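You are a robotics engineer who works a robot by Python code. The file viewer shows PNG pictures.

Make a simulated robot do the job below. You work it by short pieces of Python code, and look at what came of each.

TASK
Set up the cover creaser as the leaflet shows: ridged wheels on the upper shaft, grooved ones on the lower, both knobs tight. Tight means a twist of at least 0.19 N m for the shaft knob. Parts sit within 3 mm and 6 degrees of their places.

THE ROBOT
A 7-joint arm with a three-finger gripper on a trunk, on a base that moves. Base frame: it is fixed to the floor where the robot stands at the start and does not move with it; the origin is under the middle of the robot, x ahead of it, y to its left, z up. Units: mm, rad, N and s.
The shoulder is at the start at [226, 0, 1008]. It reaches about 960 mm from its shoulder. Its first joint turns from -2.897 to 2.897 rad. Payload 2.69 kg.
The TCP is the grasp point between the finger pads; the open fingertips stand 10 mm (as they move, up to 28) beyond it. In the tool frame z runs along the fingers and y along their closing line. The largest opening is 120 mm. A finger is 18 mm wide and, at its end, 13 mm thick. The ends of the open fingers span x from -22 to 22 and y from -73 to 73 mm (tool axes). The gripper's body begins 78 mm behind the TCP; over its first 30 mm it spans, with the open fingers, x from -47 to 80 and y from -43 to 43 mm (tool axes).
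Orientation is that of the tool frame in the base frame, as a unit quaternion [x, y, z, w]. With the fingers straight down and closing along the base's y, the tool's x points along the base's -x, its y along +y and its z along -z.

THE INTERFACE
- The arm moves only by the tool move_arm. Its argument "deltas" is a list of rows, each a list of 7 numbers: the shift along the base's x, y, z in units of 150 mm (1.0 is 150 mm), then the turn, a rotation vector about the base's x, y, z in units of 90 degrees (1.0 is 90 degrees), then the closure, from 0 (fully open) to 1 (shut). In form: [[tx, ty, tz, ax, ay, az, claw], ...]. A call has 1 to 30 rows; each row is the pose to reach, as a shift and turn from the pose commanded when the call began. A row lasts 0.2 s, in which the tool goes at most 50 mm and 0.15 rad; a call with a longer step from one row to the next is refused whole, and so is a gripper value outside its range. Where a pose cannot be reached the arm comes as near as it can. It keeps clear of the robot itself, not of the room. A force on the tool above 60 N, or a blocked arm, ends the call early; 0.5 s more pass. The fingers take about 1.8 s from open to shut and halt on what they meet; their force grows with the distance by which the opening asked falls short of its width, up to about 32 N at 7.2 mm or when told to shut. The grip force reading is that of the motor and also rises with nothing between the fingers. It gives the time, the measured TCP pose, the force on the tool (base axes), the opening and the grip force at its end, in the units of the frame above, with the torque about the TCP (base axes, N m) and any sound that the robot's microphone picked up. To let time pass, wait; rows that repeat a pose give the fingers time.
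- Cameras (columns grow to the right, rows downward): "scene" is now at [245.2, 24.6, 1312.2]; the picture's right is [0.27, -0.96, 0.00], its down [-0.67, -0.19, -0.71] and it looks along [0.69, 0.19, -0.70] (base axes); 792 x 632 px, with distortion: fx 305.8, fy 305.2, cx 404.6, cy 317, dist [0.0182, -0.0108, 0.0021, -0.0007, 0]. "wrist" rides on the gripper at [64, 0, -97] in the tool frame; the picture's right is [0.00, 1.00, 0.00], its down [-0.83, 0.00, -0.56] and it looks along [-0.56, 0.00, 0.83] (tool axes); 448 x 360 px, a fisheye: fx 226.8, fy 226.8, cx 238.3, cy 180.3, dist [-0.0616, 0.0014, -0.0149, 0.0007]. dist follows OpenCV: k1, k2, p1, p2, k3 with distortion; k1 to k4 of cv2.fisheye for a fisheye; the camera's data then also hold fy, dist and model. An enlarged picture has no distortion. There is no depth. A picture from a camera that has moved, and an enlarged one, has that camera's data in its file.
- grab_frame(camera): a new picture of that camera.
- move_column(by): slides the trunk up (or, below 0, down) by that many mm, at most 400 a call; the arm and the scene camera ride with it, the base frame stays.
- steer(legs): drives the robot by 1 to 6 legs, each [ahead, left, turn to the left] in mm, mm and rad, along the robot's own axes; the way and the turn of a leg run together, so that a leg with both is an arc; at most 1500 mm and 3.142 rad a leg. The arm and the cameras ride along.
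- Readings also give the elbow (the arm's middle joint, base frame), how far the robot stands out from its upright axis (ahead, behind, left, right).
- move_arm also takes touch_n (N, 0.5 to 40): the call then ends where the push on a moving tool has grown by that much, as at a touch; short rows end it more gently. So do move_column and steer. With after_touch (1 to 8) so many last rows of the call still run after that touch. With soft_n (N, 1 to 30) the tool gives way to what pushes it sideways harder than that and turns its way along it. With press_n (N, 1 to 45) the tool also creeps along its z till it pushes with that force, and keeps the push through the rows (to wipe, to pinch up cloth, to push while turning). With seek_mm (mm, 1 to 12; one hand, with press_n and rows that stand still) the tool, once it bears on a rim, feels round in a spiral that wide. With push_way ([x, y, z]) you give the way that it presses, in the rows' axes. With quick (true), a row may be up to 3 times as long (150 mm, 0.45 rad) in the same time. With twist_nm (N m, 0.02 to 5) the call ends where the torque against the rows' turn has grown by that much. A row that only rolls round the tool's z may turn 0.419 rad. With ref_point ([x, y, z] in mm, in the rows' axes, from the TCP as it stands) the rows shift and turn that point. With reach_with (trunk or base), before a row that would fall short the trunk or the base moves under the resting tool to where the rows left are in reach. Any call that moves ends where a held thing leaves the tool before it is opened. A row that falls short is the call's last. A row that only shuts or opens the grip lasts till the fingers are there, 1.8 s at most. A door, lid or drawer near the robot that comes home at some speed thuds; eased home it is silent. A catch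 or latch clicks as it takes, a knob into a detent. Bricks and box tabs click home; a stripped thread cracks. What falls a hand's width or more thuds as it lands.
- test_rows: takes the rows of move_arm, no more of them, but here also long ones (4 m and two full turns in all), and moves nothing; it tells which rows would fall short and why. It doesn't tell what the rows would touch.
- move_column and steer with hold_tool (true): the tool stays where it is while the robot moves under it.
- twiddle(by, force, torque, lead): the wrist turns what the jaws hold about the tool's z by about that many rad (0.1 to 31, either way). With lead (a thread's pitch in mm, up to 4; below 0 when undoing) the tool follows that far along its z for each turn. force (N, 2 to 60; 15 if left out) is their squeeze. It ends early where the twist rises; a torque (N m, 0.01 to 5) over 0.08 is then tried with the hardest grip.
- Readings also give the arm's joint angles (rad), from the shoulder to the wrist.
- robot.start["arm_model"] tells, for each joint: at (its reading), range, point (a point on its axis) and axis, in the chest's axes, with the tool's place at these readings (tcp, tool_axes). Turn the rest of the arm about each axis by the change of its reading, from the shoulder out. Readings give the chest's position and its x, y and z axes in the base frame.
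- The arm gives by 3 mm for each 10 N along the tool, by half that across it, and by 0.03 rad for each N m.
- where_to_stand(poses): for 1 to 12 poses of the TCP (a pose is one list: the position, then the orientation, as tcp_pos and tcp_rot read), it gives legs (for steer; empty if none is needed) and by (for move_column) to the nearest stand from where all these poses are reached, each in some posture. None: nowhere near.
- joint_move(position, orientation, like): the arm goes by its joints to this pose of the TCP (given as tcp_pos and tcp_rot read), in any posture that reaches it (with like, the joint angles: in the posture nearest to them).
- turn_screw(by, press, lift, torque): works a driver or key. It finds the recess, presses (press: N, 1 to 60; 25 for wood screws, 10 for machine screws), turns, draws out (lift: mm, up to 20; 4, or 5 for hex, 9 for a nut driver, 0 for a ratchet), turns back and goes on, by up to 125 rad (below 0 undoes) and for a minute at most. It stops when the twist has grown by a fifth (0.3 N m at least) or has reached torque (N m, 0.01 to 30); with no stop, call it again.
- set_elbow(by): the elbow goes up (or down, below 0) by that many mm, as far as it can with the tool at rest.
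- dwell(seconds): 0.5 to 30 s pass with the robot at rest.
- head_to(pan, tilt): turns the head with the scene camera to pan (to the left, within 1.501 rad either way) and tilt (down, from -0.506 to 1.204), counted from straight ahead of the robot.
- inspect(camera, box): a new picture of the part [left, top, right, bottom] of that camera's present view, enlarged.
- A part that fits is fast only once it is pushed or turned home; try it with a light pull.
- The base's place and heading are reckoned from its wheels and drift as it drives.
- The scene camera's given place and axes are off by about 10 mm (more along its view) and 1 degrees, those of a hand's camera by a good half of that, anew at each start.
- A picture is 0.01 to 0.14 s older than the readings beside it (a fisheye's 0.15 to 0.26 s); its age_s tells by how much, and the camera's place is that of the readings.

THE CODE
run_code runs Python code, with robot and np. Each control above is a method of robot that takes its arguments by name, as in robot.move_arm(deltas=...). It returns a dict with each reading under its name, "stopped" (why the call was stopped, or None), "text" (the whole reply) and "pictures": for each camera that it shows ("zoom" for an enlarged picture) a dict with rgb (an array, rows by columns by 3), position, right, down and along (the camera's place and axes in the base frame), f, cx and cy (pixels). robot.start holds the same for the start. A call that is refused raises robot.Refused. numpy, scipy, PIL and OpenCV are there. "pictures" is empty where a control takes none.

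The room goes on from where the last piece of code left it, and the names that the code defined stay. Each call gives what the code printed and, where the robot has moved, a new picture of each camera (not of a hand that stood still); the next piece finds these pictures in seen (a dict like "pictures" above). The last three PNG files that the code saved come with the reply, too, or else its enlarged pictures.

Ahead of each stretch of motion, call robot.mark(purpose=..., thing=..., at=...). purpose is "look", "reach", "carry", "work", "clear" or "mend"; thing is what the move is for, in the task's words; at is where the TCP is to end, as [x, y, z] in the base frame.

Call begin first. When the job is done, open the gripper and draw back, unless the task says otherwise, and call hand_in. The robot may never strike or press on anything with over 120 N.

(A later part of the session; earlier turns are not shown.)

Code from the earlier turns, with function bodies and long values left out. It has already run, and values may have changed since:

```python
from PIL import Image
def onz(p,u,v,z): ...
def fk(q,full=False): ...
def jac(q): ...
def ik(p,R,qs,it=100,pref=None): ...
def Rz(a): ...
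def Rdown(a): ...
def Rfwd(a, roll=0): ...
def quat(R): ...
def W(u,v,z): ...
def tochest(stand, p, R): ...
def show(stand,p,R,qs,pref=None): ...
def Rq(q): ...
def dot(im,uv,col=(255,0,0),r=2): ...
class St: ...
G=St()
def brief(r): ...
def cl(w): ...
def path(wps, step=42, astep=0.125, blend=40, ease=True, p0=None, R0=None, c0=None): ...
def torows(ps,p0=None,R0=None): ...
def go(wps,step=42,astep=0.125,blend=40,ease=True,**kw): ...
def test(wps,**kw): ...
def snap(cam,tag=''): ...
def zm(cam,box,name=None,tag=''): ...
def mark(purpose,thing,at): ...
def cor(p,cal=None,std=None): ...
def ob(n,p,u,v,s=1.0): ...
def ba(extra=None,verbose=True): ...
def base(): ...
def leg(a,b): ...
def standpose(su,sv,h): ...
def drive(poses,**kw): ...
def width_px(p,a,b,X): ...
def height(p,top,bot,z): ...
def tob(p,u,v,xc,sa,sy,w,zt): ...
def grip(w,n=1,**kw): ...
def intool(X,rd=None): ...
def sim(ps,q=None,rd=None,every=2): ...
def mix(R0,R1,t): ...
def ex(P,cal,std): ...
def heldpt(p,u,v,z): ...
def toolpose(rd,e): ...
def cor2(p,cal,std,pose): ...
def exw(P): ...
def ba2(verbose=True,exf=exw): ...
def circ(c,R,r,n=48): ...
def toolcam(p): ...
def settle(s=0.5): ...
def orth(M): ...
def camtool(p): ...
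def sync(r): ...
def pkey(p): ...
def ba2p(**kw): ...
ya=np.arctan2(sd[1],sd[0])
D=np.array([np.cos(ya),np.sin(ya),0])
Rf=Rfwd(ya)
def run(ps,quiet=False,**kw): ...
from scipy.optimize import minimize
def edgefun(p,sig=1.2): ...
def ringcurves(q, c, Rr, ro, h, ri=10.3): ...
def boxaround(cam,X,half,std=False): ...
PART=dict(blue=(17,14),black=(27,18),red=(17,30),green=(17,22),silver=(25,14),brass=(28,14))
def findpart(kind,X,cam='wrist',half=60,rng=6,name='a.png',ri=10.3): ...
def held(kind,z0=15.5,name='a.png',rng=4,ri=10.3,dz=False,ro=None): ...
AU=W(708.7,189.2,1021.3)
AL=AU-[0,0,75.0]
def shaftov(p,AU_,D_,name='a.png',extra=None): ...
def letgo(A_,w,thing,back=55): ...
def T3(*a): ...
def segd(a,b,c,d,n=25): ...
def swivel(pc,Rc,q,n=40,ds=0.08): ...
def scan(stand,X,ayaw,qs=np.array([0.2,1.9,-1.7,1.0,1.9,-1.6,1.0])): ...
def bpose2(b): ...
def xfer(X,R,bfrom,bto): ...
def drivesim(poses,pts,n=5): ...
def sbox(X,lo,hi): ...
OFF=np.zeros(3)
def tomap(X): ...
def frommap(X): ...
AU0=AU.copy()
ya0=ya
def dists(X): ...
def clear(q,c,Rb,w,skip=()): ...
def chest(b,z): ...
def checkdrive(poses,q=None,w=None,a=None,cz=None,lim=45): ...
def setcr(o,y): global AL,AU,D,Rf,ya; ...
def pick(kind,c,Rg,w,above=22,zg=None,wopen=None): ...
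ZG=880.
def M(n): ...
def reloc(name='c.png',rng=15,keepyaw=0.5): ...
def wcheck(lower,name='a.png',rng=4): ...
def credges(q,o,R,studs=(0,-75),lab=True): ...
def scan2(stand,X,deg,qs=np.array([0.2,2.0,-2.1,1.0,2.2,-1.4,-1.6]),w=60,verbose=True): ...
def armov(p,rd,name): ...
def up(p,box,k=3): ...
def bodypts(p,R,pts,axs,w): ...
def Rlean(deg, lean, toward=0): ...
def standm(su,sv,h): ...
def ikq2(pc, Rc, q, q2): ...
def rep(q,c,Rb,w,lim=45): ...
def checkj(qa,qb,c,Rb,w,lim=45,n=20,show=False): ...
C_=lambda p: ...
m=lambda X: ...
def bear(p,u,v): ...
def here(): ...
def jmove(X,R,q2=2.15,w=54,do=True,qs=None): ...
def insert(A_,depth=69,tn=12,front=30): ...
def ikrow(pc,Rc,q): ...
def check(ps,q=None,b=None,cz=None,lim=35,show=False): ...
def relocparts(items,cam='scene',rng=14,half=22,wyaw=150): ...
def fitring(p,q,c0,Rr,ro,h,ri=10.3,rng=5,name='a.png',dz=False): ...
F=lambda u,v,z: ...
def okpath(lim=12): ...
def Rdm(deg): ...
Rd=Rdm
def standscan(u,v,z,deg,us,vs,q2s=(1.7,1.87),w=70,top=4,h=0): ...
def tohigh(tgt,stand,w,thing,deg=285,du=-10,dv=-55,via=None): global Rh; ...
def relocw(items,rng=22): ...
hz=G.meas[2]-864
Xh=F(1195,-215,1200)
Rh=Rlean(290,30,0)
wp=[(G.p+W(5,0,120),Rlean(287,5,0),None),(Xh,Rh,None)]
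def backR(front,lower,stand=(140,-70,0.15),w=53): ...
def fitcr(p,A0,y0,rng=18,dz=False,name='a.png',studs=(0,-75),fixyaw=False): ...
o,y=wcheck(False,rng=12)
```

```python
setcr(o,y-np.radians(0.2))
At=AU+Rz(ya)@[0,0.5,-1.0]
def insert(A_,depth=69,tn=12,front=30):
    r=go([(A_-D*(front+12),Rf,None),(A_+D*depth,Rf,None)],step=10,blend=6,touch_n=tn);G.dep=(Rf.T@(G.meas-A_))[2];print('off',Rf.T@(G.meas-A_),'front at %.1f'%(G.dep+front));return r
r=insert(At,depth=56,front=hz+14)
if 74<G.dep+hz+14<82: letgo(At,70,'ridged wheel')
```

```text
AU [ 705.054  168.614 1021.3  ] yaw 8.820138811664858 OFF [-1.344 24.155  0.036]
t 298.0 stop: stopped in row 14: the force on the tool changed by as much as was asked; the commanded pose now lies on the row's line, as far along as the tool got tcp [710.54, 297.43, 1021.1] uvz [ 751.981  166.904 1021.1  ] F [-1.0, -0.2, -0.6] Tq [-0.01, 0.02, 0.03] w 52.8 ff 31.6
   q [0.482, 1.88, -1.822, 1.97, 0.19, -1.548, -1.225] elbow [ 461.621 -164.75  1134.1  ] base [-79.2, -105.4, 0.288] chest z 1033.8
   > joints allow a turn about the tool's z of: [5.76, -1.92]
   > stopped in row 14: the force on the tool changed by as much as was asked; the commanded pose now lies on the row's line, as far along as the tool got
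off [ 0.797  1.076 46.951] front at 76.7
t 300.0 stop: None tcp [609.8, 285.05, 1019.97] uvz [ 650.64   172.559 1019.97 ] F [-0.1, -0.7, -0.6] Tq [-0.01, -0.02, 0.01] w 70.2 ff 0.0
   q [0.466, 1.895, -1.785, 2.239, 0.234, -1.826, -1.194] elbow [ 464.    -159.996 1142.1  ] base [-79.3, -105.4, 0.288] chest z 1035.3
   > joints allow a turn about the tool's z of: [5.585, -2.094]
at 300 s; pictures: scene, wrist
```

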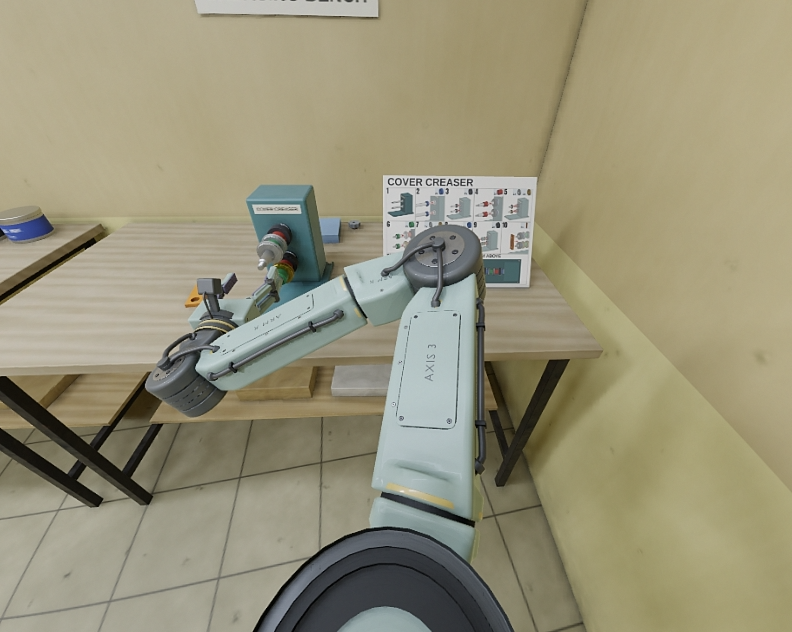

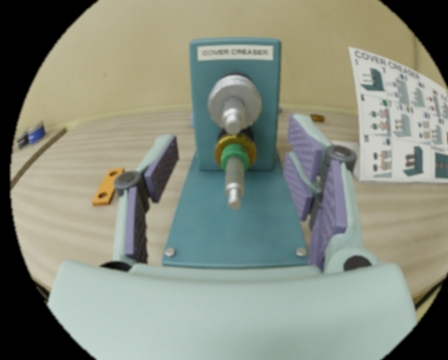

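```python
if tohigh((1254,-77),(660,-150,0),72,'grooved wheel',du=-55,dv=-125):
    b1=M('brass1');c=findpart('brass',b1,rng=22,half=40,name='b.png')
    relocw([('blk3','black'),('brass1','brass')])
```

```text
travel pose [ 681.225  -37.972 1190.   ]
rows 14 err 0.0 limit room [1.9  0.24 0.86 0.32 1.24 0.16 1.8 ] end q [ 0.96  1.92 -0.92  1.59  1.62 -1.78 -1.1 ] elbow [ 390. -292. 1180.]
  near: {('fingers', 'shaftU'): (40, 0)}
  drive near: {('fingers', 'leaflet'): (28, np.float64(0.75))} base u max 434 v min -150
t 303.2 stop: None tcp [667.89, 63.26, 1190.6] uvz [ 668.537  -56.013 1190.6  ] F [0.5, -0.4, -0.6] Tq [0.01, 0.0, 0.02] w 71.2 ff 0.1
   q [0.932, 1.901, -0.894, 1.59, 1.59, -1.824, -1.103] elbow [ 378.477 -297.626 1171.6  ] base [-79.3, -105.4, 0.288] chest z 1033.6
   > joints allow a turn about the tool's z of: [4.014, -1.745]
  drive near: {('fingers', 'leaflet'): (28, np.float64(0.75))} base u max 434 v min -150
legs [[512.465 -89.752  -0.146]]
t 306.1 stop: None tcp [1211.69, -30.37, 1189.73] uvz [1187.162 -244.462 1189.73 ] F [0.2, -0.5, -0.1] Tq [-0.02, 0.04, 0.01] w 71.2 ff 0.1
   q [0.932, 1.899, -0.894, 1.59, 1.59, -1.824, -1.101] elbow [ 860.681 -439.459 1172.   ] base [448.4, -87.5, 0.129] chest z 1033.8
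brass at [1241.05  -121.339  864.   ] shift [ 0.252 -4.438  0.   ]
black at [1236.465 -404.143  868.   ] shift [-2.517 -4.459  0.   ]
brass at [1241.114 -121.401  864.   ] shift [ 0.317 -4.499  0.   ]
OFF [-1.344 24.155  0.036] -> [-3.752 24.893  0.044] res [-0.368 -0.073  0.368  0.073]
AU [ 707.115  168.065 1021.3  ] yaw 8.397836072329019 OFF [-3.752 24.893  0.044]
at 307 s; pictures: scene, wrist, b.png, t.png, a.png
```

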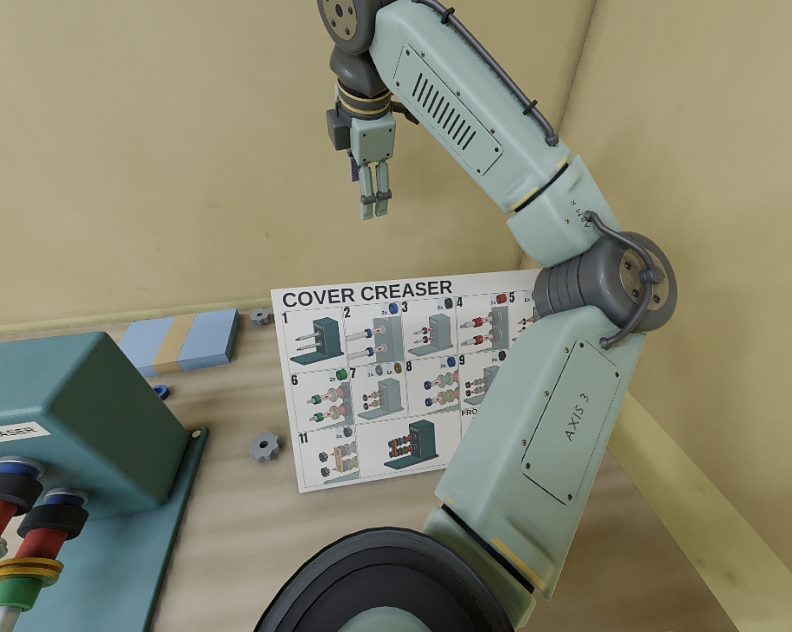

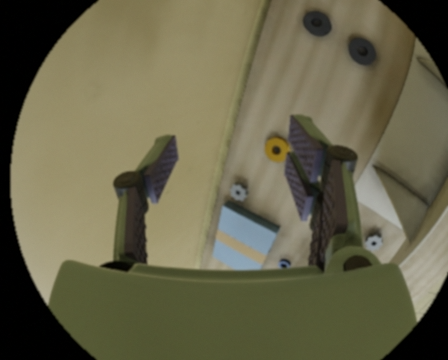

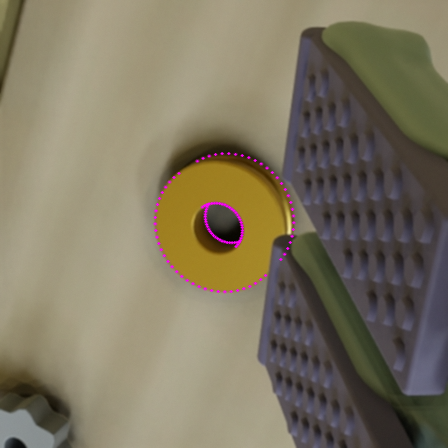

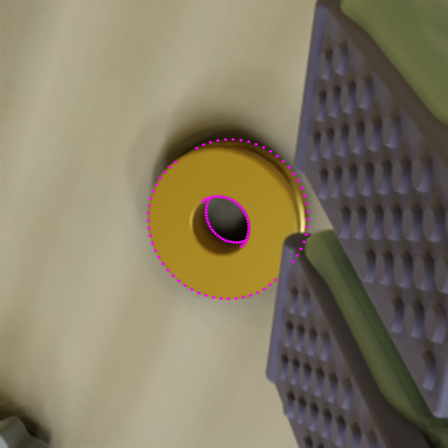

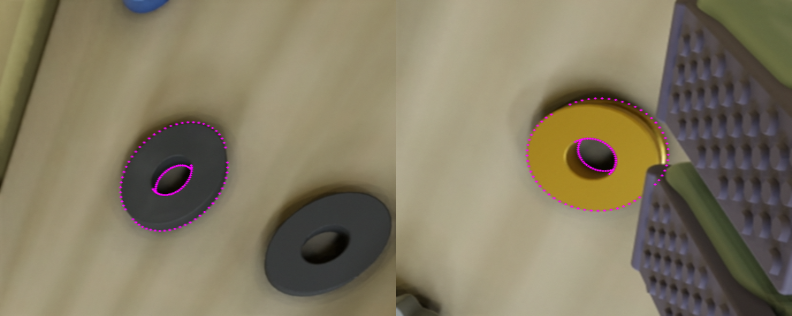

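```python
Rg=Rd(285);X=np.array([c[0],c[1],906])+W(-1,2,0)
r=jmove(X,Rg,2.16,w=72);settle()
c=findpart('brass',c,rng=8,half=70);print('in tool',G.R.T@(c-G.p))
qn,cc,Rb=here();print('after trunk descent',rep(qn,cc-[0,0,G.p[2]-879.5],Rb,72))
```

```text
like [ 0.46  2.16 -2.06  1.38  2.27 -1.29 -1.18] e0.0
  joint near: {('fingers', 'table'): (28, 1.0)}
t 308.9 stop: None tcp [1240.67, 104.72, 905.4] uvz [1239.606 -116.639  905.4  ] F [0.0, 0.1, 0.3] Tq [-0.03, -0.03, -0.01] w 71.2 ff 0.0
   q [0.522, 2.032, -1.861, 1.379, 2.087, -1.401, -1.093] elbow [ 946.021 -323.743 1183.8  ] base [451.7, -86.9, 0.126] chest z 1033.0
  now near {('forearm', 'leaflet'): 32, ('elbow', 'leaflet'): 21}
brass at [1241.112 -121.004  864.   ] shift [0.062 0.336 0.   ]
in tool [ 4.204 -0.453 41.48 ]
after trunk descent {('forearm', 'leaflet'): 6, ('elbow', 'leaflet'): 6}
at 309 s; pictures: scene, wrist, a.png
```

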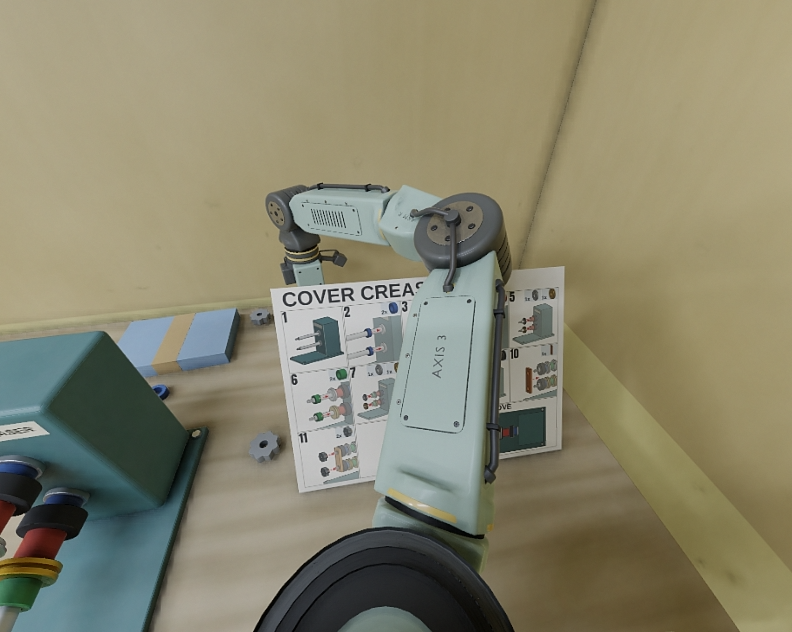

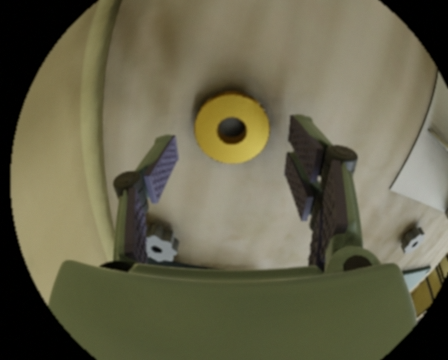

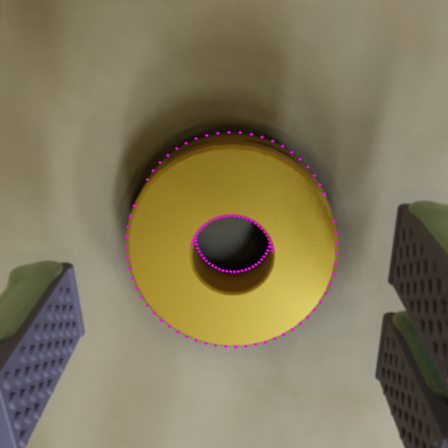

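```python
r=robot.set_elbow(by=60);sync(r);brief(r)
print('in tool',G.R.T@(c-G.p));qn,cc,Rb=here();print(rep(qn,cc,Rb,72),'after trunk descent',rep(qn,cc-[0,0,G.p[2]-879.5],Rb,72))
```

```text
t 310.3 stop: None tcp [1241.2, 103.9, 906.96] uvz [1239.983 -117.54   906.96 ] F [0.0, 0.2, -0.6] Tq [-0.02, -0.01, -0.02] w 71.2 ff 0.1
   q [0.468, 2.15, -2.044, 1.381, 2.257, -1.293, -1.166] elbow [ 935.737 -300.148 1217.9  ] base [451.7, -87.0, 0.126] chest z 1034.1
   > out of reach, approached as far as the arm can: row 1
in tool [ 3.666 -0.306 42.957]
{} after trunk descent {('forearm', 'leaflet'): 31, ('elbow', 'leaflet'): 32}
at 310 s; pictures: scene, wrist
```

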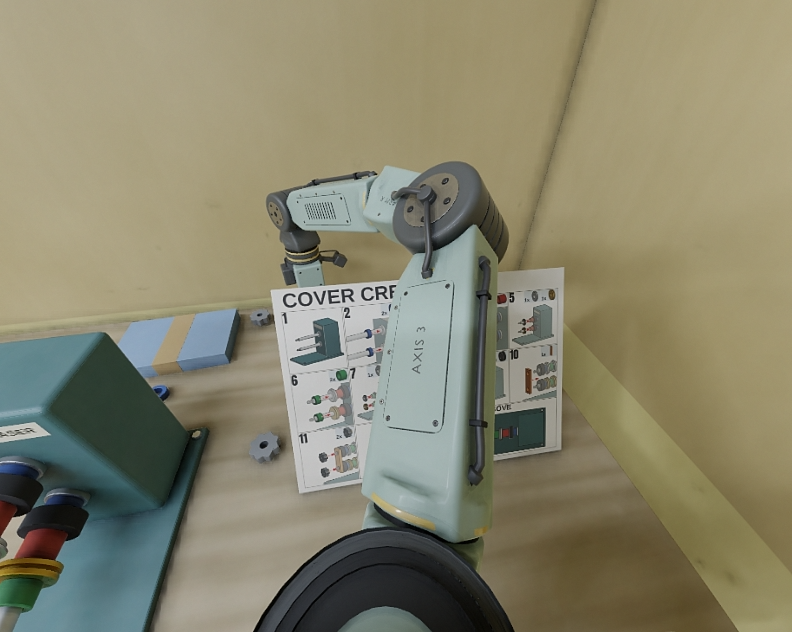

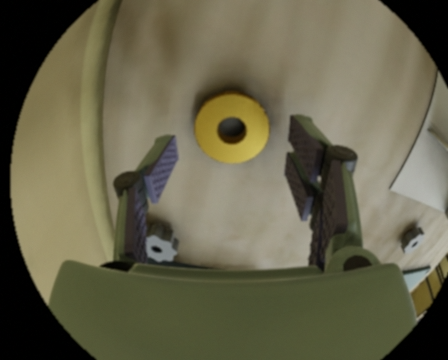

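```python
dzc=float(G.p[2]-880.0)
r=robot.move_column(by=-dzc,touch_n=6);sync(r);brief(r);print(rep(*here(),72))
r=grip(40);hz=G.meas[2]-864;print(rep(*here(),52))
hc=held('brass',z0=hz,rng=6)
```

```text
t 312.6 stop: None tcp [1241.31, 102.13, 878.66] uvz [1239.778 -119.301  878.66 ] F [-0.4, 0.3, 0.0] Tq [-0.01, -0.01, 0.0] w 71.2 ff 0.1
   q [0.463, 2.159, -2.065, 1.384, 2.272, -1.279, -1.173] elbow [ 934.251 -299.373 1196.7  ] base [451.7, -86.9, 0.126] chest z 1009.2
{('forearm', 'leaflet'): 34, ('elbow', 'leaflet'): 37}
t 313.5 stop: None tcp [1241.47, 102.18, 878.75] uvz [1239.944 -119.28   878.75 ] F [0.9, 0.5, -0.5] Tq [0.04, -0.01, 0.0] w 53.9 ff 31.9
   q [0.463, 2.159, -2.065, 1.384, 2.272, -1.279, -1.173] elbow [ 934.251 -299.373 1196.7  ] base [451.7, -86.9, 0.126] chest z 1009.2
   > mean force: [0.16, -0.11, 0.27]
   > joints allow a turn about the tool's z of: [4.189, -1.92]
{('forearm', 'leaflet'): 34, ('elbow', 'leaflet'): 37}
held brass [ 3.925  0.28  14.753]
at 314 s; pictures: scene, wrist, a.png
```

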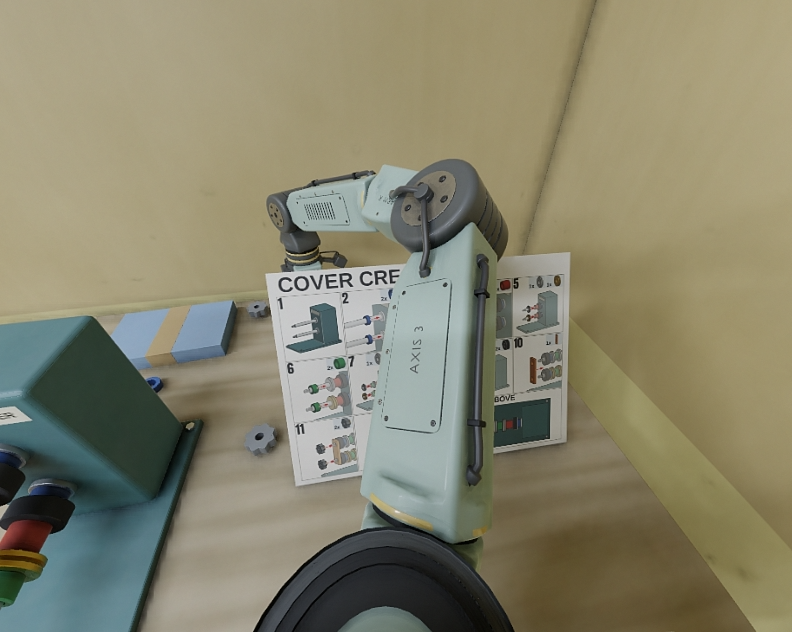

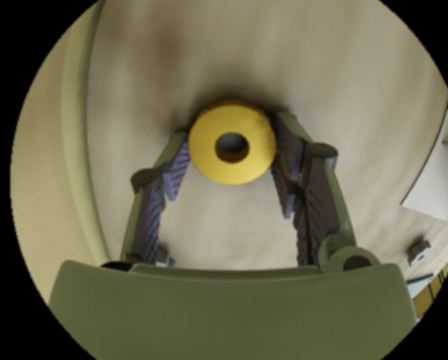

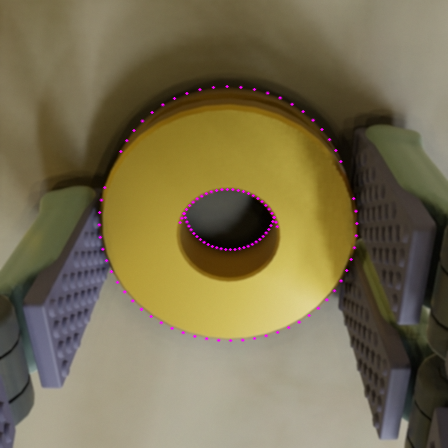

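```python
def liftout(Xh,w):
    up=G.r['trunk travel left (down, up)'][1]-2
    if up>8: r=robot.move_column(by=float(up));sync(r);brief(r)
    return jmove(Xh,Rlean(290,30,0),2.05,w=w)
def backR(front,lower,stand=(140,-70,0.15),w=53,dx=0):
    bR=standm(*stand);checkdrive([bR],w=w);drive([bR])
    o,y=reloc('b.png',rng=20)
    if G.score>520: setcr(o+D*1.5,y+np.radians(0.15))
    else: print('!! weak head fit, kept the reckoned place')
    A_=(AL if lower else AU)-[0,0,dx]
    wp=[(A_-D*(front+42)+W(0,-55,30),mix(G.R,Rf,0.85),None),(A_-D*(front+27),Rf,None)]
    q=check(path(wp,blend=70),lim=40)
    if okpath(18):
        go(wp,blend=70);settle();print('off',Rf.T@(G.p-A_));return wcheck(lower,rng=4 if G.score>520 else 14)
mark('carry','grooved wheel',AL+D*48)
r=liftout(F(1205,-190,1200),54)
o,y=backR(30,True,dx=3.5);hc=held('brass',z0=hz+1,rng=6,name='c.png')
```

```text
t 314.6 stop: None tcp [1241.03, 103.09, 906.57] uvz [1239.672 -118.307  906.57 ] F [0.4, -0.1, -2.0] Tq [-0.01, 0.01, 0.02] w 53.9 ff 31.8
   q [0.463, 2.162, -2.063, 1.381, 2.276, -1.286, -1.176] elbow [ 937.034 -300.28  1220.7  ] base [451.7, -86.9, 0.126] chest z 1033.6
like [ 1.    2.05 -1.01  1.57  1.75 -1.68 -1.19] e0.0
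  joint near: {('fingers', 'table'): (28, 0.0)}
t 316.9 stop: None tcp [1207.83, -18.07, 1200.13] uvz [1185.541 -231.673 1200.13 ] F [1.0, 0.2, -2.6] Tq [0.05, -0.01, 0.01] w 53.9 ff 32.0
   q [1.038, 2.103, -1.056, 1.566, 1.813, -1.618, -1.204] elbow [ 818.142 -429.671 1235.3  ] base [451.7, -86.9, 0.126] chest z 1035.1
  now near {}
  drive near: {('fingers', 'leaflet'): (40, np.float64(0.3))} base u max 446 v min -156
legs [[-524.533   89.771    0.158]]
t 320.2 stop: None tcp [663.68, 74.77, 1199.34] uvz [ 666.432  -43.939 1199.34 ] F [-0.6, -0.5, -1.9] Tq [-0.01, 0.03, 0.02] w 53.9 ff 31.5
   q [1.038, 2.103, -1.056, 1.569, 1.81, -1.614, -1.203] elbow [ 332.879 -292.978 1231.5  ] base [-76.6, -110.5, 0.283] chest z 1035.7
creaser shift along,left 2.2 -5.4 dz 0.0 yaw -0.57 deg score 654
AU [ 710.685  162.594 1021.3  ] yaw 7.97452988507941 OFF [-8.753 30.05   0.051]
rows 14 err 0.0 limit room [1.85 0.11 0.53 0.23 1.14 0.16 1.82] end q [ 0.36  1.89 -2.04  2.19  0.18 -1.85 -0.99] elbow [ 485. -114. 1133.]
  near: {('fingers', 'shaftL'): (32, 12)}
t 323.4 stop: None tcp [612.94, 277.86, 945.09] uvz [652.458 164.926 945.09 ] F [-0.2, 0.1, -2.7] Tq [0.01, 0.04, -0.01] w 53.3 ff 32.6
   q [0.36, 1.909, -2.04, 2.204, 0.206, -1.847, -0.965] elbow [ 471.157 -126.433 1138.7  ] base [-77.0, -110.6, 0.283] chest z 1035.2
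   > joints allow a turn about the tool's z of: [5.411, -2.269]
off [  2.648   1.071 -57.69 ]
creaser shift along,left 3.3 -0.8 dz 0.1 yaw 0.38 deg score 566
held brass [ 3.663  0.297 15.753]
at 324 s; pictures: scene, wrist, b.png, a.png, c.png
```

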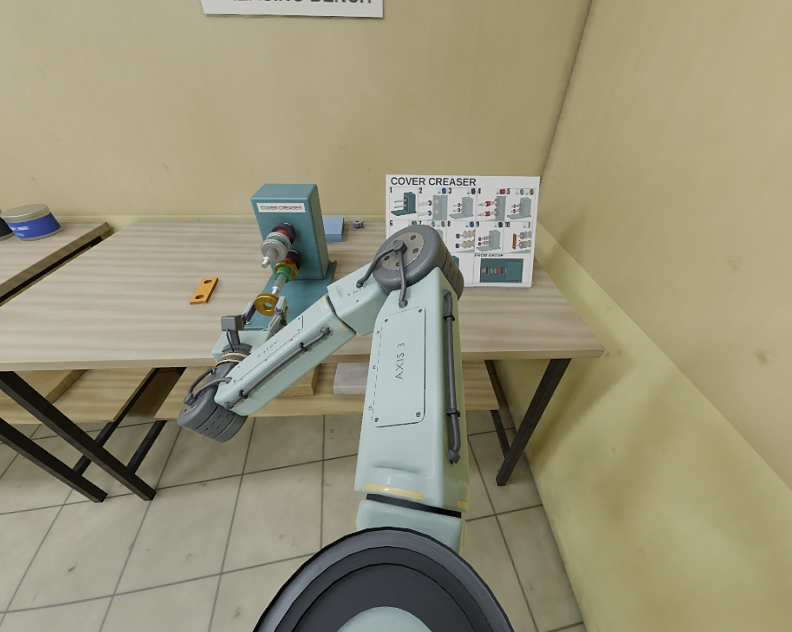

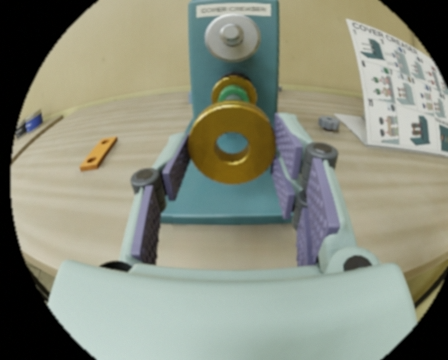

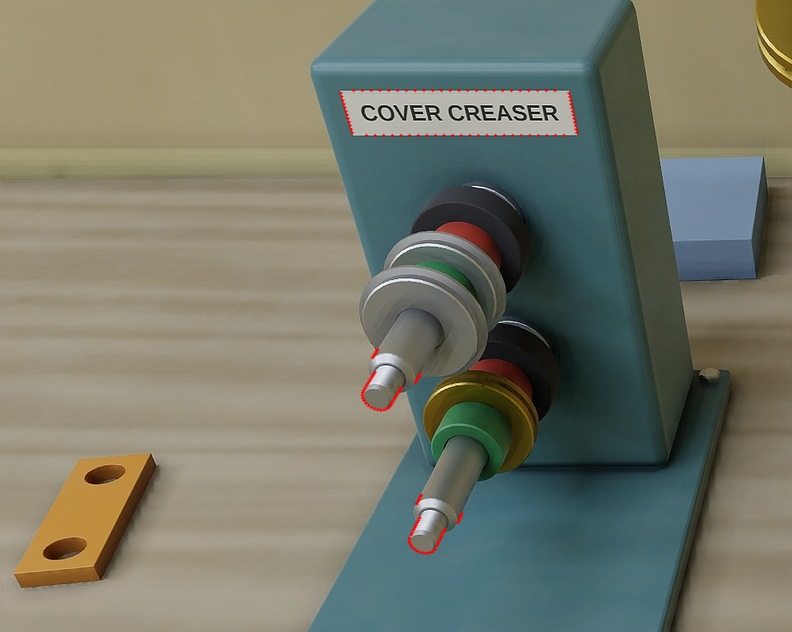

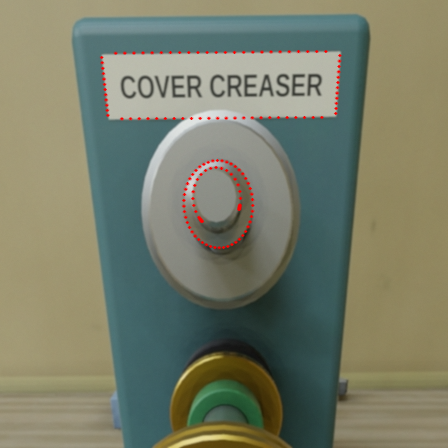

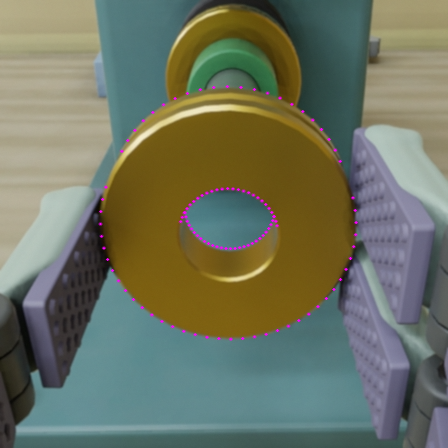

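```python
setcr(AU+Rz(ya)@[1.5,-0.9,0],ya+np.radians(0.15))
At=AL+Rz(ya)@[0,0.3,-3.9]
r=insert(At,depth=56,front=29.5)
if 74<G.dep+29.5<82: letgo(At,70,'grooved wheel')
```

```text
AU [ 712.149  161.636 1021.3  ] yaw 8.12452988507941 OFF [-10.282  30.441   0.048]
t 329.2 stop: stopped in row 13: the force on the tool changed by as much as was asked; the commanded pose now lies on the row's line, as far along as the tool got tcp [719.21, 292.47, 942.76] uvz [759.635 160.487 942.76 ] F [-3.9, -2.1, 4.1] Tq [0.03, -0.05, 0.01] w 53.3 ff 31.8
   q [0.398, 1.843, -2.039, 1.915, 0.115, -1.564, -1.047] elbow [ 472.627 -142.548 1115.5  ] base [-76.9, -110.5, 0.283] chest z 1034.6
   > joints allow a turn about the tool's z of: [5.411, -2.269]
   > stopped in row 13: the force on the tool changed by as much as was asked; the commanded pose now lies on the row's line, as far along as the tool got
off [ 0.359 -0.27  47.493] front at 77.0
t 331.9 stop: None tcp [618.07, 278.72, 941.42] uvz [657.659 164.864 941.42 ] F [0.0, -0.3, -0.6] Tq [-0.03, 0.02, 0.01] w 69.4 ff 0.1
   q [0.389, 1.848, -2.009, 2.194, 0.148, -1.841, -1.025] elbow [ 471.672 -138.82  1125.2  ] base [-77.0, -110.6, 0.283] chest z 1034.9
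   > joints allow a turn about the tool's z of: [5.411, -2.269]
at 332 s; pictures: scene, wrist
```

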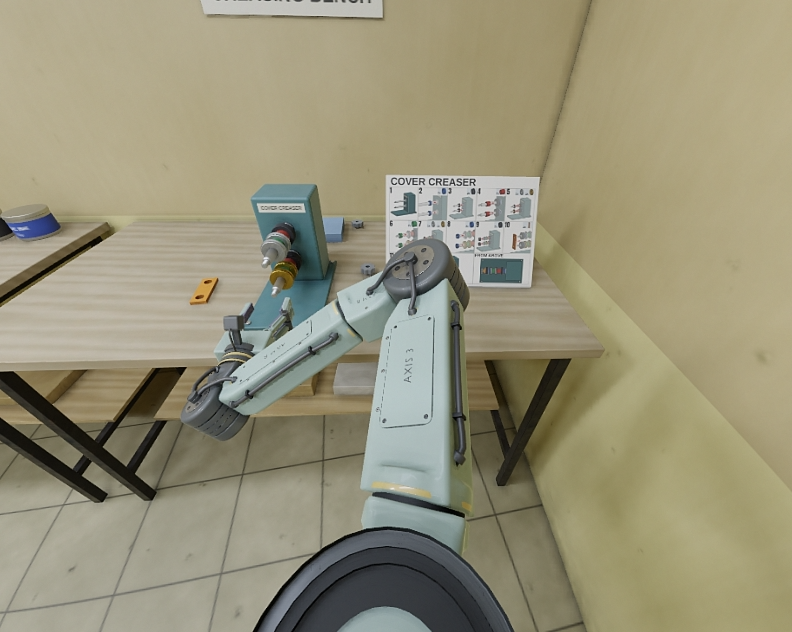

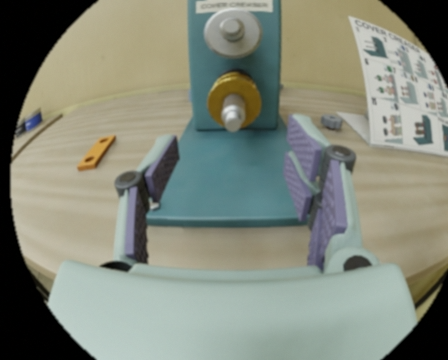

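```python
def clear(q,c,Rb,w,skip=()):
    p,R,pts,axs=fk(q,True);S=bodypts(c+Rb@p,Rb@R,pts@Rb.T+c,axs@Rb.T,w);out={}
    S['shoulder']=(c+np.array([[100,0,z] for z in (5,40)])@Rb.T,88)
    S['torso']=(c+np.array([[50,y,z] for y in np.linspace(-210,210,9) for z in (-60,0,80)])@Rb.T,20)
    for n,(X,r_) in S.items():
        for k,d in dists(X).items(): out[(n,k)]=d.min()-r_
    return out
def standscan(u,v,z,deg,us,vs,q2s=(1.7,1.87),w=70,top=4,h=0):
    X=F(u,v,z);out=[]
    for su in us:
        for sv in vs:
            d=np.hypot(u-su,v-sv)
            if d>695: continue
            c,Rb=chest(standm(su,sv,h),1034);a=np.arctan2(v-sv,u-su)-h;ms=[]
            for q2 in q2s:
                q,e=ikq2(Rb.T@(X-c),Rb.T@Rd(deg),[0.5-a,1.8,-1.6,1.1,1.7,-1.65,np.radians(195-deg)+a],q2)
                cl_={k:x for k,x in clear(q,c,Rb,w).items() if k[0] in ('forearm','elbow','upper','wrist','shoulder','torso')};k=min(cl_,key=cl_.get);ms.append((round(cl_[k]) if e<1 else -99,k,float(round(q[1],2))))
            out.append((min(x[0] for x in ms),su,sv,round(d),ms))
    for o in sorted(out,key=lambda o:-o[0])[:top]: print('  ',o)
standscan(1107,218,880,290,(520,570,620,660),(-200,-120,-50,20,80),q2s=(1.87,2.0),w=52,top=5)
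standscan(1107,218,880,290,(520,570,620,660),(-200,-120,-50,20,80),q2s=(2.06,),w=52,top=5)
standscan(1107,218,880,120,(560,600,640,660),(500,560,620,700),q2s=(1.87,2.06),w=52,top=3,h=-0.2)
```

```text
(16, 570, -120, 635, [(16, ('forearm', 'housing'), 1.87), (18, ('forearm', 'housing'), 2.0)])
   (16, 570, -50, 600, [(16, ('forearm', 'housing'), 1.87), (19, ('forearm', 'housing'), 2.0)])
   (14, 620, 80, 506, [(14, ('forearm', 'leaflet'), 1.87), (23, ('forearm', 'housing'), 2.0)])
   (11, 570, 20, 572, [(11, ('forearm', 'housing'), 1.87), (16, ('forearm', 'housing'), 2.0)])
   (7, 570, -200, 681, [(7, ('forearm', 'housing'), 1.87), (8, ('forearm', 'housing'), 2.0)])
   (36, 620, -120, 593, [(36, ('forearm', 'housing'), 2.06)])
   (36, 620, -50, 556, [(36, ('forearm', 'housing'), 2.06)])
   (36, 660, 20, 489, [(36, ('forearm', 'leaflet'), 2.06)])
   (32, 620, 20, 526, [(32, ('forearm', 'housing'), 2.06)])
   (30, 620, -200, 642, [(30, ('forearm', 'housing'), 2.06)])
   (-18, 660, 500, 529, [(-18, ('forearm', 'housing'), 1.87), (0, ('forearm', 'housing'), 2.06)])
   (-19, 560, 500, 615, [(-19, ('forearm', 'housing'), 1.87), (-1, ('forearm', 'housing'), 2.06)])
   (-19, 600, 500, 580, [(-19, ('forearm', 'housing'), 1.87), (-1, ('forearm', 'housing'), 2.06)])
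at 332 s; pictures: none, as the robot has not moved
```

```python
if tohigh((1107,218),(615,-80,0.15),54,'blue spacer',deg=300,du=15,dv=-95):
    b3=M('blue3');c=findpart('blue',b3,rng=20,half=45,name='b.png')
    Rg=Rd(295);jmove(np.array([c[0],c[1],906]),Rg,2.16,w=54,do=False)
```

```text
travel pose [ 644.21   132.821 1190.   ]
rows 13 err 0.0 limit room [2.28 0.13 0.62 0.33 1.31 0.13 1.98] end q [ 0.58  2.03 -1.04  1.54  1.55 -1.87 -0.93] elbow [ 437. -172. 1211.]
  near: {('fingers', 'shaftL'): (39, 0), ('fingers', 'shaftU'): (32, 2)}
  drive near: {('fingers', 'housing'): (45, np.float64(0.6))} base u max 392 v min -114
t 335.7 stop: None tcp [615.02, 222.3, 1187.09] uvz [ 644.666  109.876 1187.09 ] F [-0.5, -0.2, 0.2] Tq [0.01, 0.02, 0.02] w 67.8 ff 0.0
   q [0.536, 1.967, -0.983, 1.546, 1.477, -1.936, -0.922] elbow [ 434.592 -180.005 1192.6  ] base [-77.0, -110.6, 0.283] chest z 1033.0
   > joints allow a turn about the tool's z of: [3.84, -1.92]
  drive near: {('fingers', 'housing'): (41, np.float64(0.6))} base u max 392 v min -114
legs [[470.407 -79.377  -0.003]]
t 339.0 stop: None tcp [1096.12, 277.54, 1186.43] uvz [1127.945   79.048 1186.43 ] F [0.7, -0.5, -0.6] Tq [-0.03, 0.04, 0.0] w 54.0 ff 0.1
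   q [0.538, 1.967, -0.983, 1.546, 1.478, -1.936, -0.923] elbow [ 916.85  -209.166 1192.3  ] base [403.4, -46.1, 0.281] chest z 1034.6
blue at [1087.993  157.826  864.   ] shift [-23.182 -13.544   0.   ]
like [ 0.37  2.16 -1.9   1.6   2.18 -1.28 -0.82] e0.0
  joint near: {('body', 'housing'): (16, 0.7), ('knuckles', 'housing'): (36, 1.0), ('wrist', 'housing'): (35, 0.8), ('fingers', 'housing'): (42, 1.0), ('fingers', 'box'): (30, 1.0), ('fingers', 'table'): (28, 1.0), ('fingers', 'foot'): (33, 1.0), ('knuckles', 'box'): (43, 1.0), ('forearm', 'housing'): (41, 1.0)}
at 340 s; pictures: scene, wrist, b.png
```

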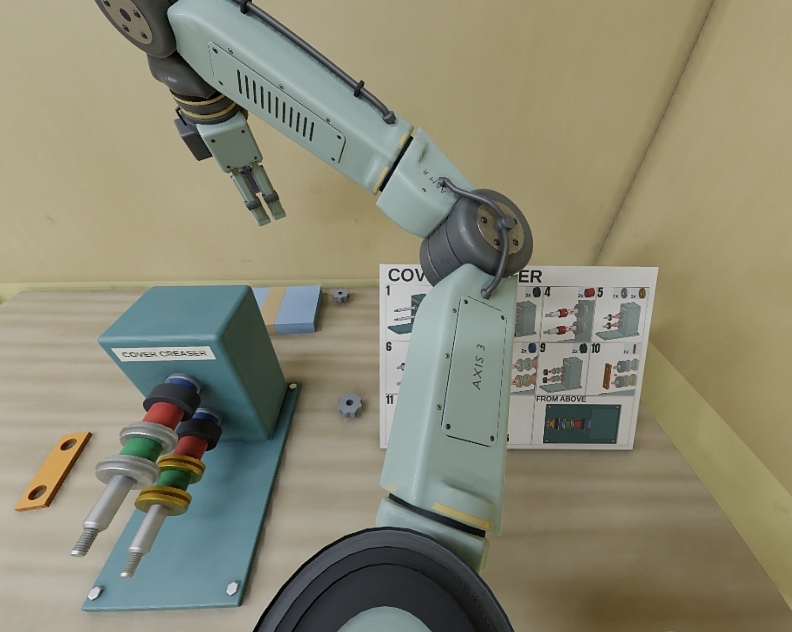

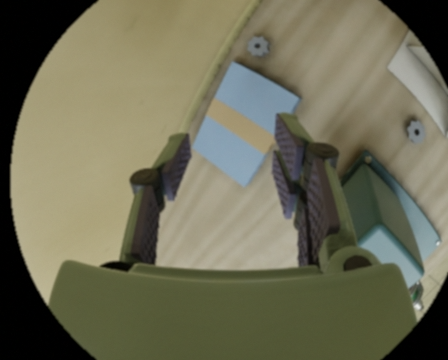

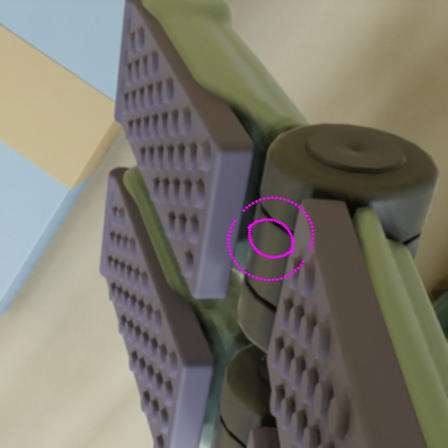

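```python
o,y=reloc('a.png',rng=18)
if G.score>480: setcr(o,y)
sa=zm('scene',[85,365,235,530],'b.png')
b3=M('blue3');print(m(onz(C_(snap('scene')),350,403,873)))
jmove(np.array([b3[0],b3[1],906]),Rg,2.16,w=54,do=False)
```

```text
creaser shift along,left 0.0 0.1 dz 0.0 yaw -0.70 deg score 606
AU [ 712.159  161.741 1021.3  ] yaw 7.421216838795293 OFF [-10.807  31.318   0.061]
[957.753   1.134 873.   ]
like [ 0.3   2.16 -1.98  1.49  2.22 -1.28 -0.89] e0.0
  joint near: {('body', 'housing'): (29, 0.6), ('fingers', 'box'): (7, 1.0), ('fingers', 'table'): (28, 1.0), ('knuckles', 'box'): (33, 1.0)}
at 340 s; pictures: a.png, b.png
```

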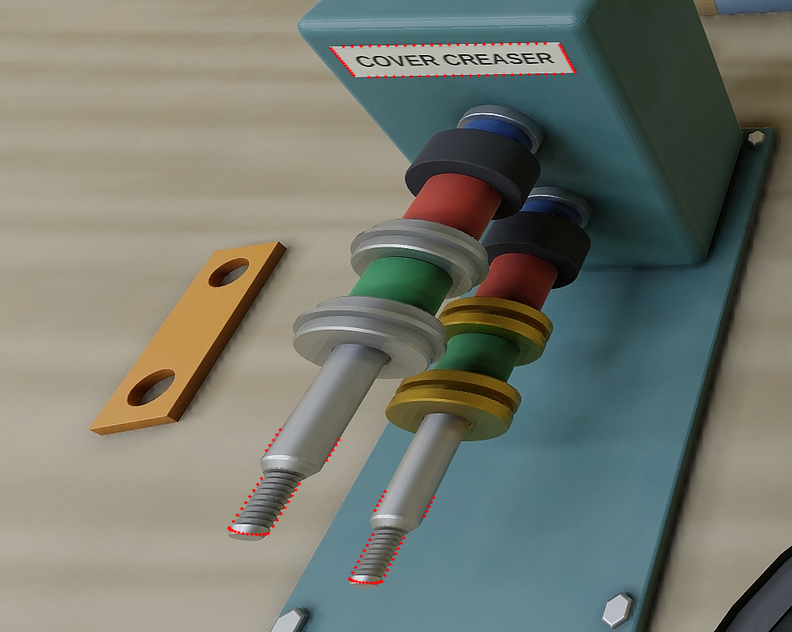

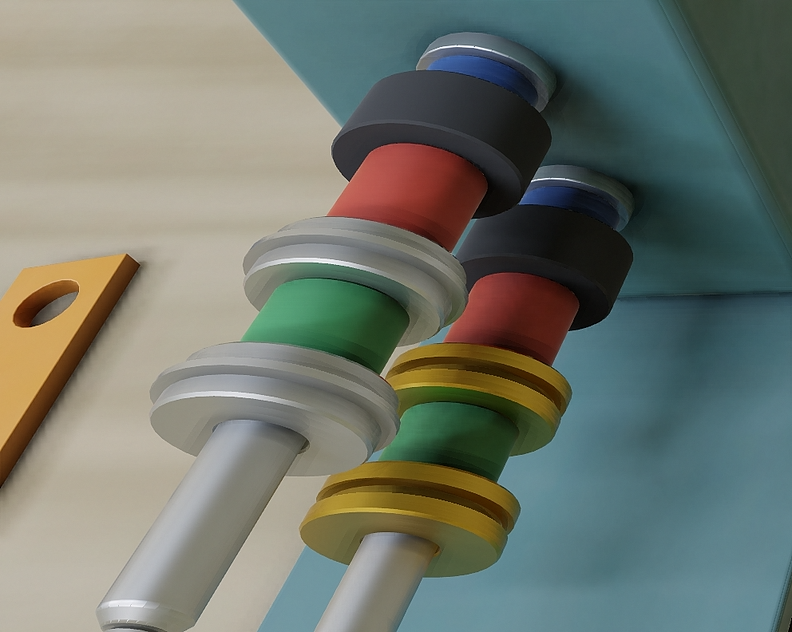

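```python
Rg=Rd(345)
r=jmove(np.array([b3[0],b3[1],906]),Rg,2.16,w=54);settle()
c=findpart('blue',b3,rng=8,half=70);print('in tool',G.R.T@(c-G.p))
qn,cc,Rb=here();print('after trunk descent',rep(qn,cc-[0,0,G.p[2]-879.5],Rb,54))
check(path([([c[0],c[1],ZG],Rg,None)],step=30,ease=False),lim=45)
```

```text
like [ 0.3   2.16 -1.98  1.49  2.22 -1.28 -1.75] e0.0
  joint near: {('body', 'housing'): (30, 0.6), ('fingers', 'box'): (21, 1.0), ('fingers', 'table'): (28, 1.0), ('knuckles', 'box'): (40, 1.0)}
t 341.6 stop: None tcp [1065.59, 360.36, 905.88] uvz [1112.563  165.965  905.88 ] F [-0.2, 0.7, 0.0] Tq [-0.01, -0.03, -0.02] w 54.0 ff 0.0
   q [0.339, 2.08, -1.861, 1.494, 2.115, -1.356, -1.7] elbow [ 928.217 -144.863 1200.5  ] base [403.8, -46.0, 0.281] chest z 1033.4
  now near {('fingers', 'box'): 21, ('knuckles', 'box'): 40}
blue at [1114.667  165.438  864.   ] shift [ 3.392 -1.137  0.   ]
in tool [ 1.994  0.    42.218]
after trunk descent {('fingers', 'box'): 20, ('knuckles', 'box'): 22, ('forearm', 'housing'): 33, ('forearm', 'leaflet'): 26, ('elbow', 'leaflet'): 35}
rows 1 err 0.0 limit room [2.52 0.15 0.72 1.06 0.82 0.66 1.33] end q [ 0.34  2.01 -1.85  1.5   2.04 -1.35 -1.67] elbow [ 954. -103. 1178.]
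  near: {('fingers', 'table'): (2, 0), ('fingers', 'box'): (17, 0), ('knuckles', 'table'): (37, 0), ('knuckles', 'box'): (19, 0), ('forearm', 'housing'): (38, 0), ('forearm', 'leaflet'): (24, 0), ('elbow', 'leaflet'): (29, 0)}
at 342 s; pictures: scene, wrist, a.png
```

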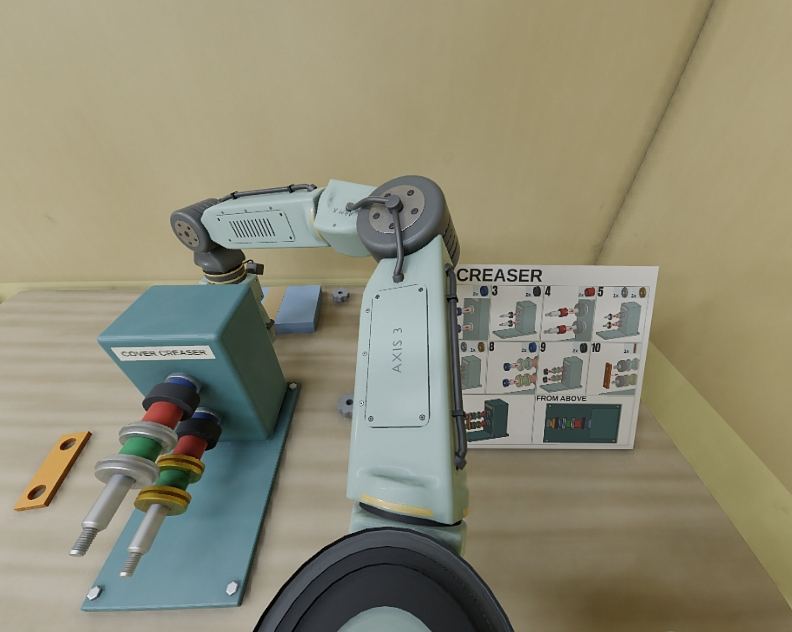

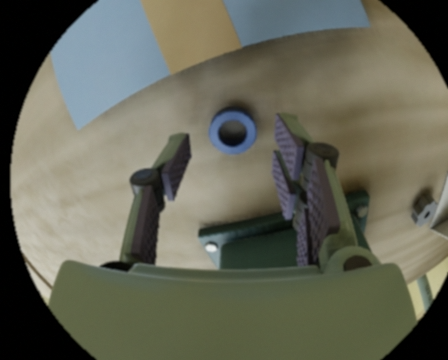

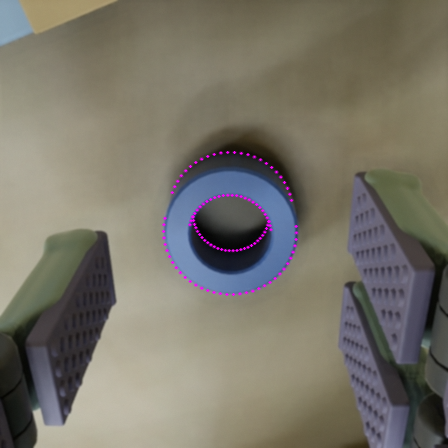

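```python
def colpick(kind,w,wheld,zg=880.8):
    global hz,hc
    r=robot.move_column(by=-float(G.p[2]-zg),touch_n=6);sync(r);brief(r);print(rep(*here(),120*(1-G.claw)))
    r=grip(w);hz=G.meas[2]-850-PART[kind][1];hc=held(kind,z0=hz,rng=6,name='c.png');return abs(r['width']-wheld)<2.5 and r['finger_force']>22
if colpick('blue',22,33):
    mark('carry','blue spacer',AU+D*34)
    Xh=F(1135,100,1200);jmove(Xh,Rlean(290,30,0),2.05,w=33,do=False)
```

```text
t 344.3 stop: None tcp [1065.1, 360.57, 880.9] uvz [1112.118  166.258  880.9  ] F [0.7, -0.3, 0.4] Tq [-0.01, 0.0, 0.02] w 54.0 ff 0.1
   q [0.335, 2.089, -1.874, 1.496, 2.126, -1.346, -1.703] elbow [ 925.758 -140.457 1178.8  ] base [403.8, -46.0, 0.281] chest z 1008.3
{('fingers', 'box'): 21, ('knuckles', 'box'): 22, ('forearm', 'housing'): 33, ('forearm', 'leaflet'): 30, ('elbow', 'leaflet'): 38}
t 345.2 stop: None tcp [1065.11, 360.49, 880.7] uvz [1112.114  166.178  880.7  ] F [-0.3, -0.6, 0.2] Tq [-0.03, -0.01, 0.0] w 33.1 ff 31.6
   q [0.335, 2.087, -1.873, 1.496, 2.124, -1.344, -1.702] elbow [ 925.758 -140.457 1178.8  ] base [403.8, -46.0, 0.281] chest z 1008.4
   > mean force: [-0.09, 0.25, 0.08]
   > joints allow a turn about the tool's z of: [4.712, -1.396]
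held blue [ 2.343  0.512 16.695]
like [ 0.6   2.05 -0.97  1.46  1.54 -1.93 -0.84] e0.0
  joint near: {('fingers', 'table'): (2, 0.0), ('fingers', 'box'): (18, 0.1), ('knuckles', 'table'): (37, 0.0), ('knuckles', 'box'): (24, 0.0), ('forearm', 'housing'): (33, 0.0), ('forearm', 'leaflet'): (29, 0.0), ('elbow', 'leaflet'): (37, 0.0), ('body', 'housing'): (42, 0.35)}
at 345 s; pictures: scene, wrist, c.png
```

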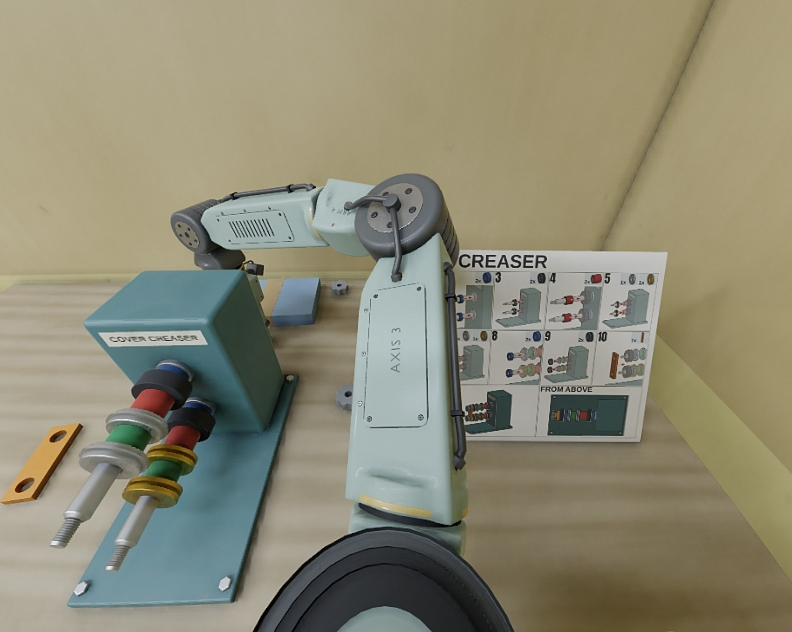

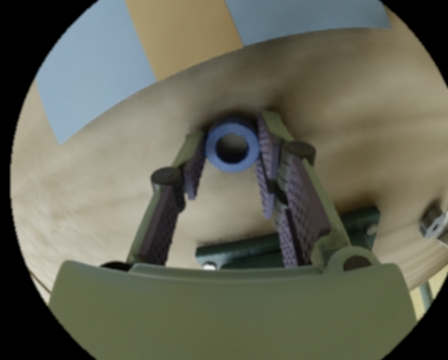

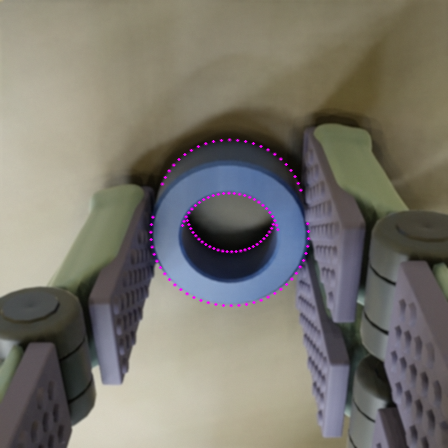

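```python
r=liftout(F(1145,10,1200),33)
o,y=backR(30.7,False,w=33,dx=2.3);hc=held('blue',z0=hz,rng=5,name='c.png')
```

```text
t 346.2 stop: None tcp [1064.42, 360.93, 906.7] uvz [1111.513  166.733  906.7  ] F [-1.3, -0.6, 0.6] Tq [-0.01, -0.01, 0.0] w 33.1 ff 31.9
   q [0.337, 2.086, -1.871, 1.496, 2.122, -1.347, -1.702] elbow [ 929.301 -141.095 1201.9  ] base [403.8, -46.0, 0.281] chest z 1033.3
like [ 0.9   2.05 -0.99  1.59  1.67 -1.78 -0.94] e0.0
  joint near: {('fingers', 'table'): (27, 0.0), ('fingers', 'box'): (23, 0.05), ('knuckles', 'box'): (41, 0.0)}
t 348.2 stop: None tcp [1127.46, 157.84, 1200.16] uvz [1137.592  -44.311 1200.16 ] F [0.5, -0.3, -0.2] Tq [-0.01, 0.01, 0.02] w 33.1 ff 32.0
   q [0.958, 2.124, -1.052, 1.597, 1.752, -1.686, -0.953] elbow [ 829.855 -305.279 1237.2  ] base [403.8, -46.0, 0.281] chest z 1033.3
  now near {}
  drive near: {} base u max 403 v min -108
legs [[-480.057   80.549   -0.014]]
t 351.2 stop: None tcp [649.78, 94.47, 1198.84] uvz [ 656.24   -22.089 1198.84 ] F [-0.5, 0.5, -0.4] Tq [0.0, -0.01, 0.0] w 33.1 ff 31.5
   q [0.958, 2.124, -1.054, 1.597, 1.752, -1.686, -0.955] elbow [ 343.814 -276.25  1238.7  ] base [-80.1, -103.1, 0.263] chest z 1033.3
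creaser shift along,left -1.4 -5.0 dz 0.0 yaw -0.02 deg score 656
AU [ 712.032  156.755 1021.3  ] yaw 7.548769565953332 OFF [-11.753  36.017   0.058]
rows 14 err 0.0 limit room [1.94 0.08 0.77 0.25 1.2  0.19 1.83] end q [ 0.47  1.93 -1.8   2.24  0.26 -1.81 -1.17] elbow [ 473. -146. 1151.]
  near: {('fingers', 'shaftU'): (31, 13)}
t 354.6 stop: None tcp [615.48, 272.93, 1022.69] uvz [ 654.084  159.624 1022.69 ] F [-0.1, -0.3, -0.7] Tq [-0.03, 0.01, -0.01] w 33.1 ff 32.1
   q [0.471, 1.939, -1.794, 2.246, 0.267, -1.812, -1.159] elbow [ 457.052 -165.858 1154.6  ] base [-79.3, -105.5, 0.261] chest z 1032.8
   > joints allow a turn about the tool's z of: [5.585, -1.92]
off [  3.668  -0.061 -58.046]
creaser shift along,left 3.6 0.3 dz 0.0 yaw 0.21 deg score 436
held blue [ 2.399  0.331 16.695]
at 355 s; pictures: scene, wrist, b.png, a.png, c.png
```

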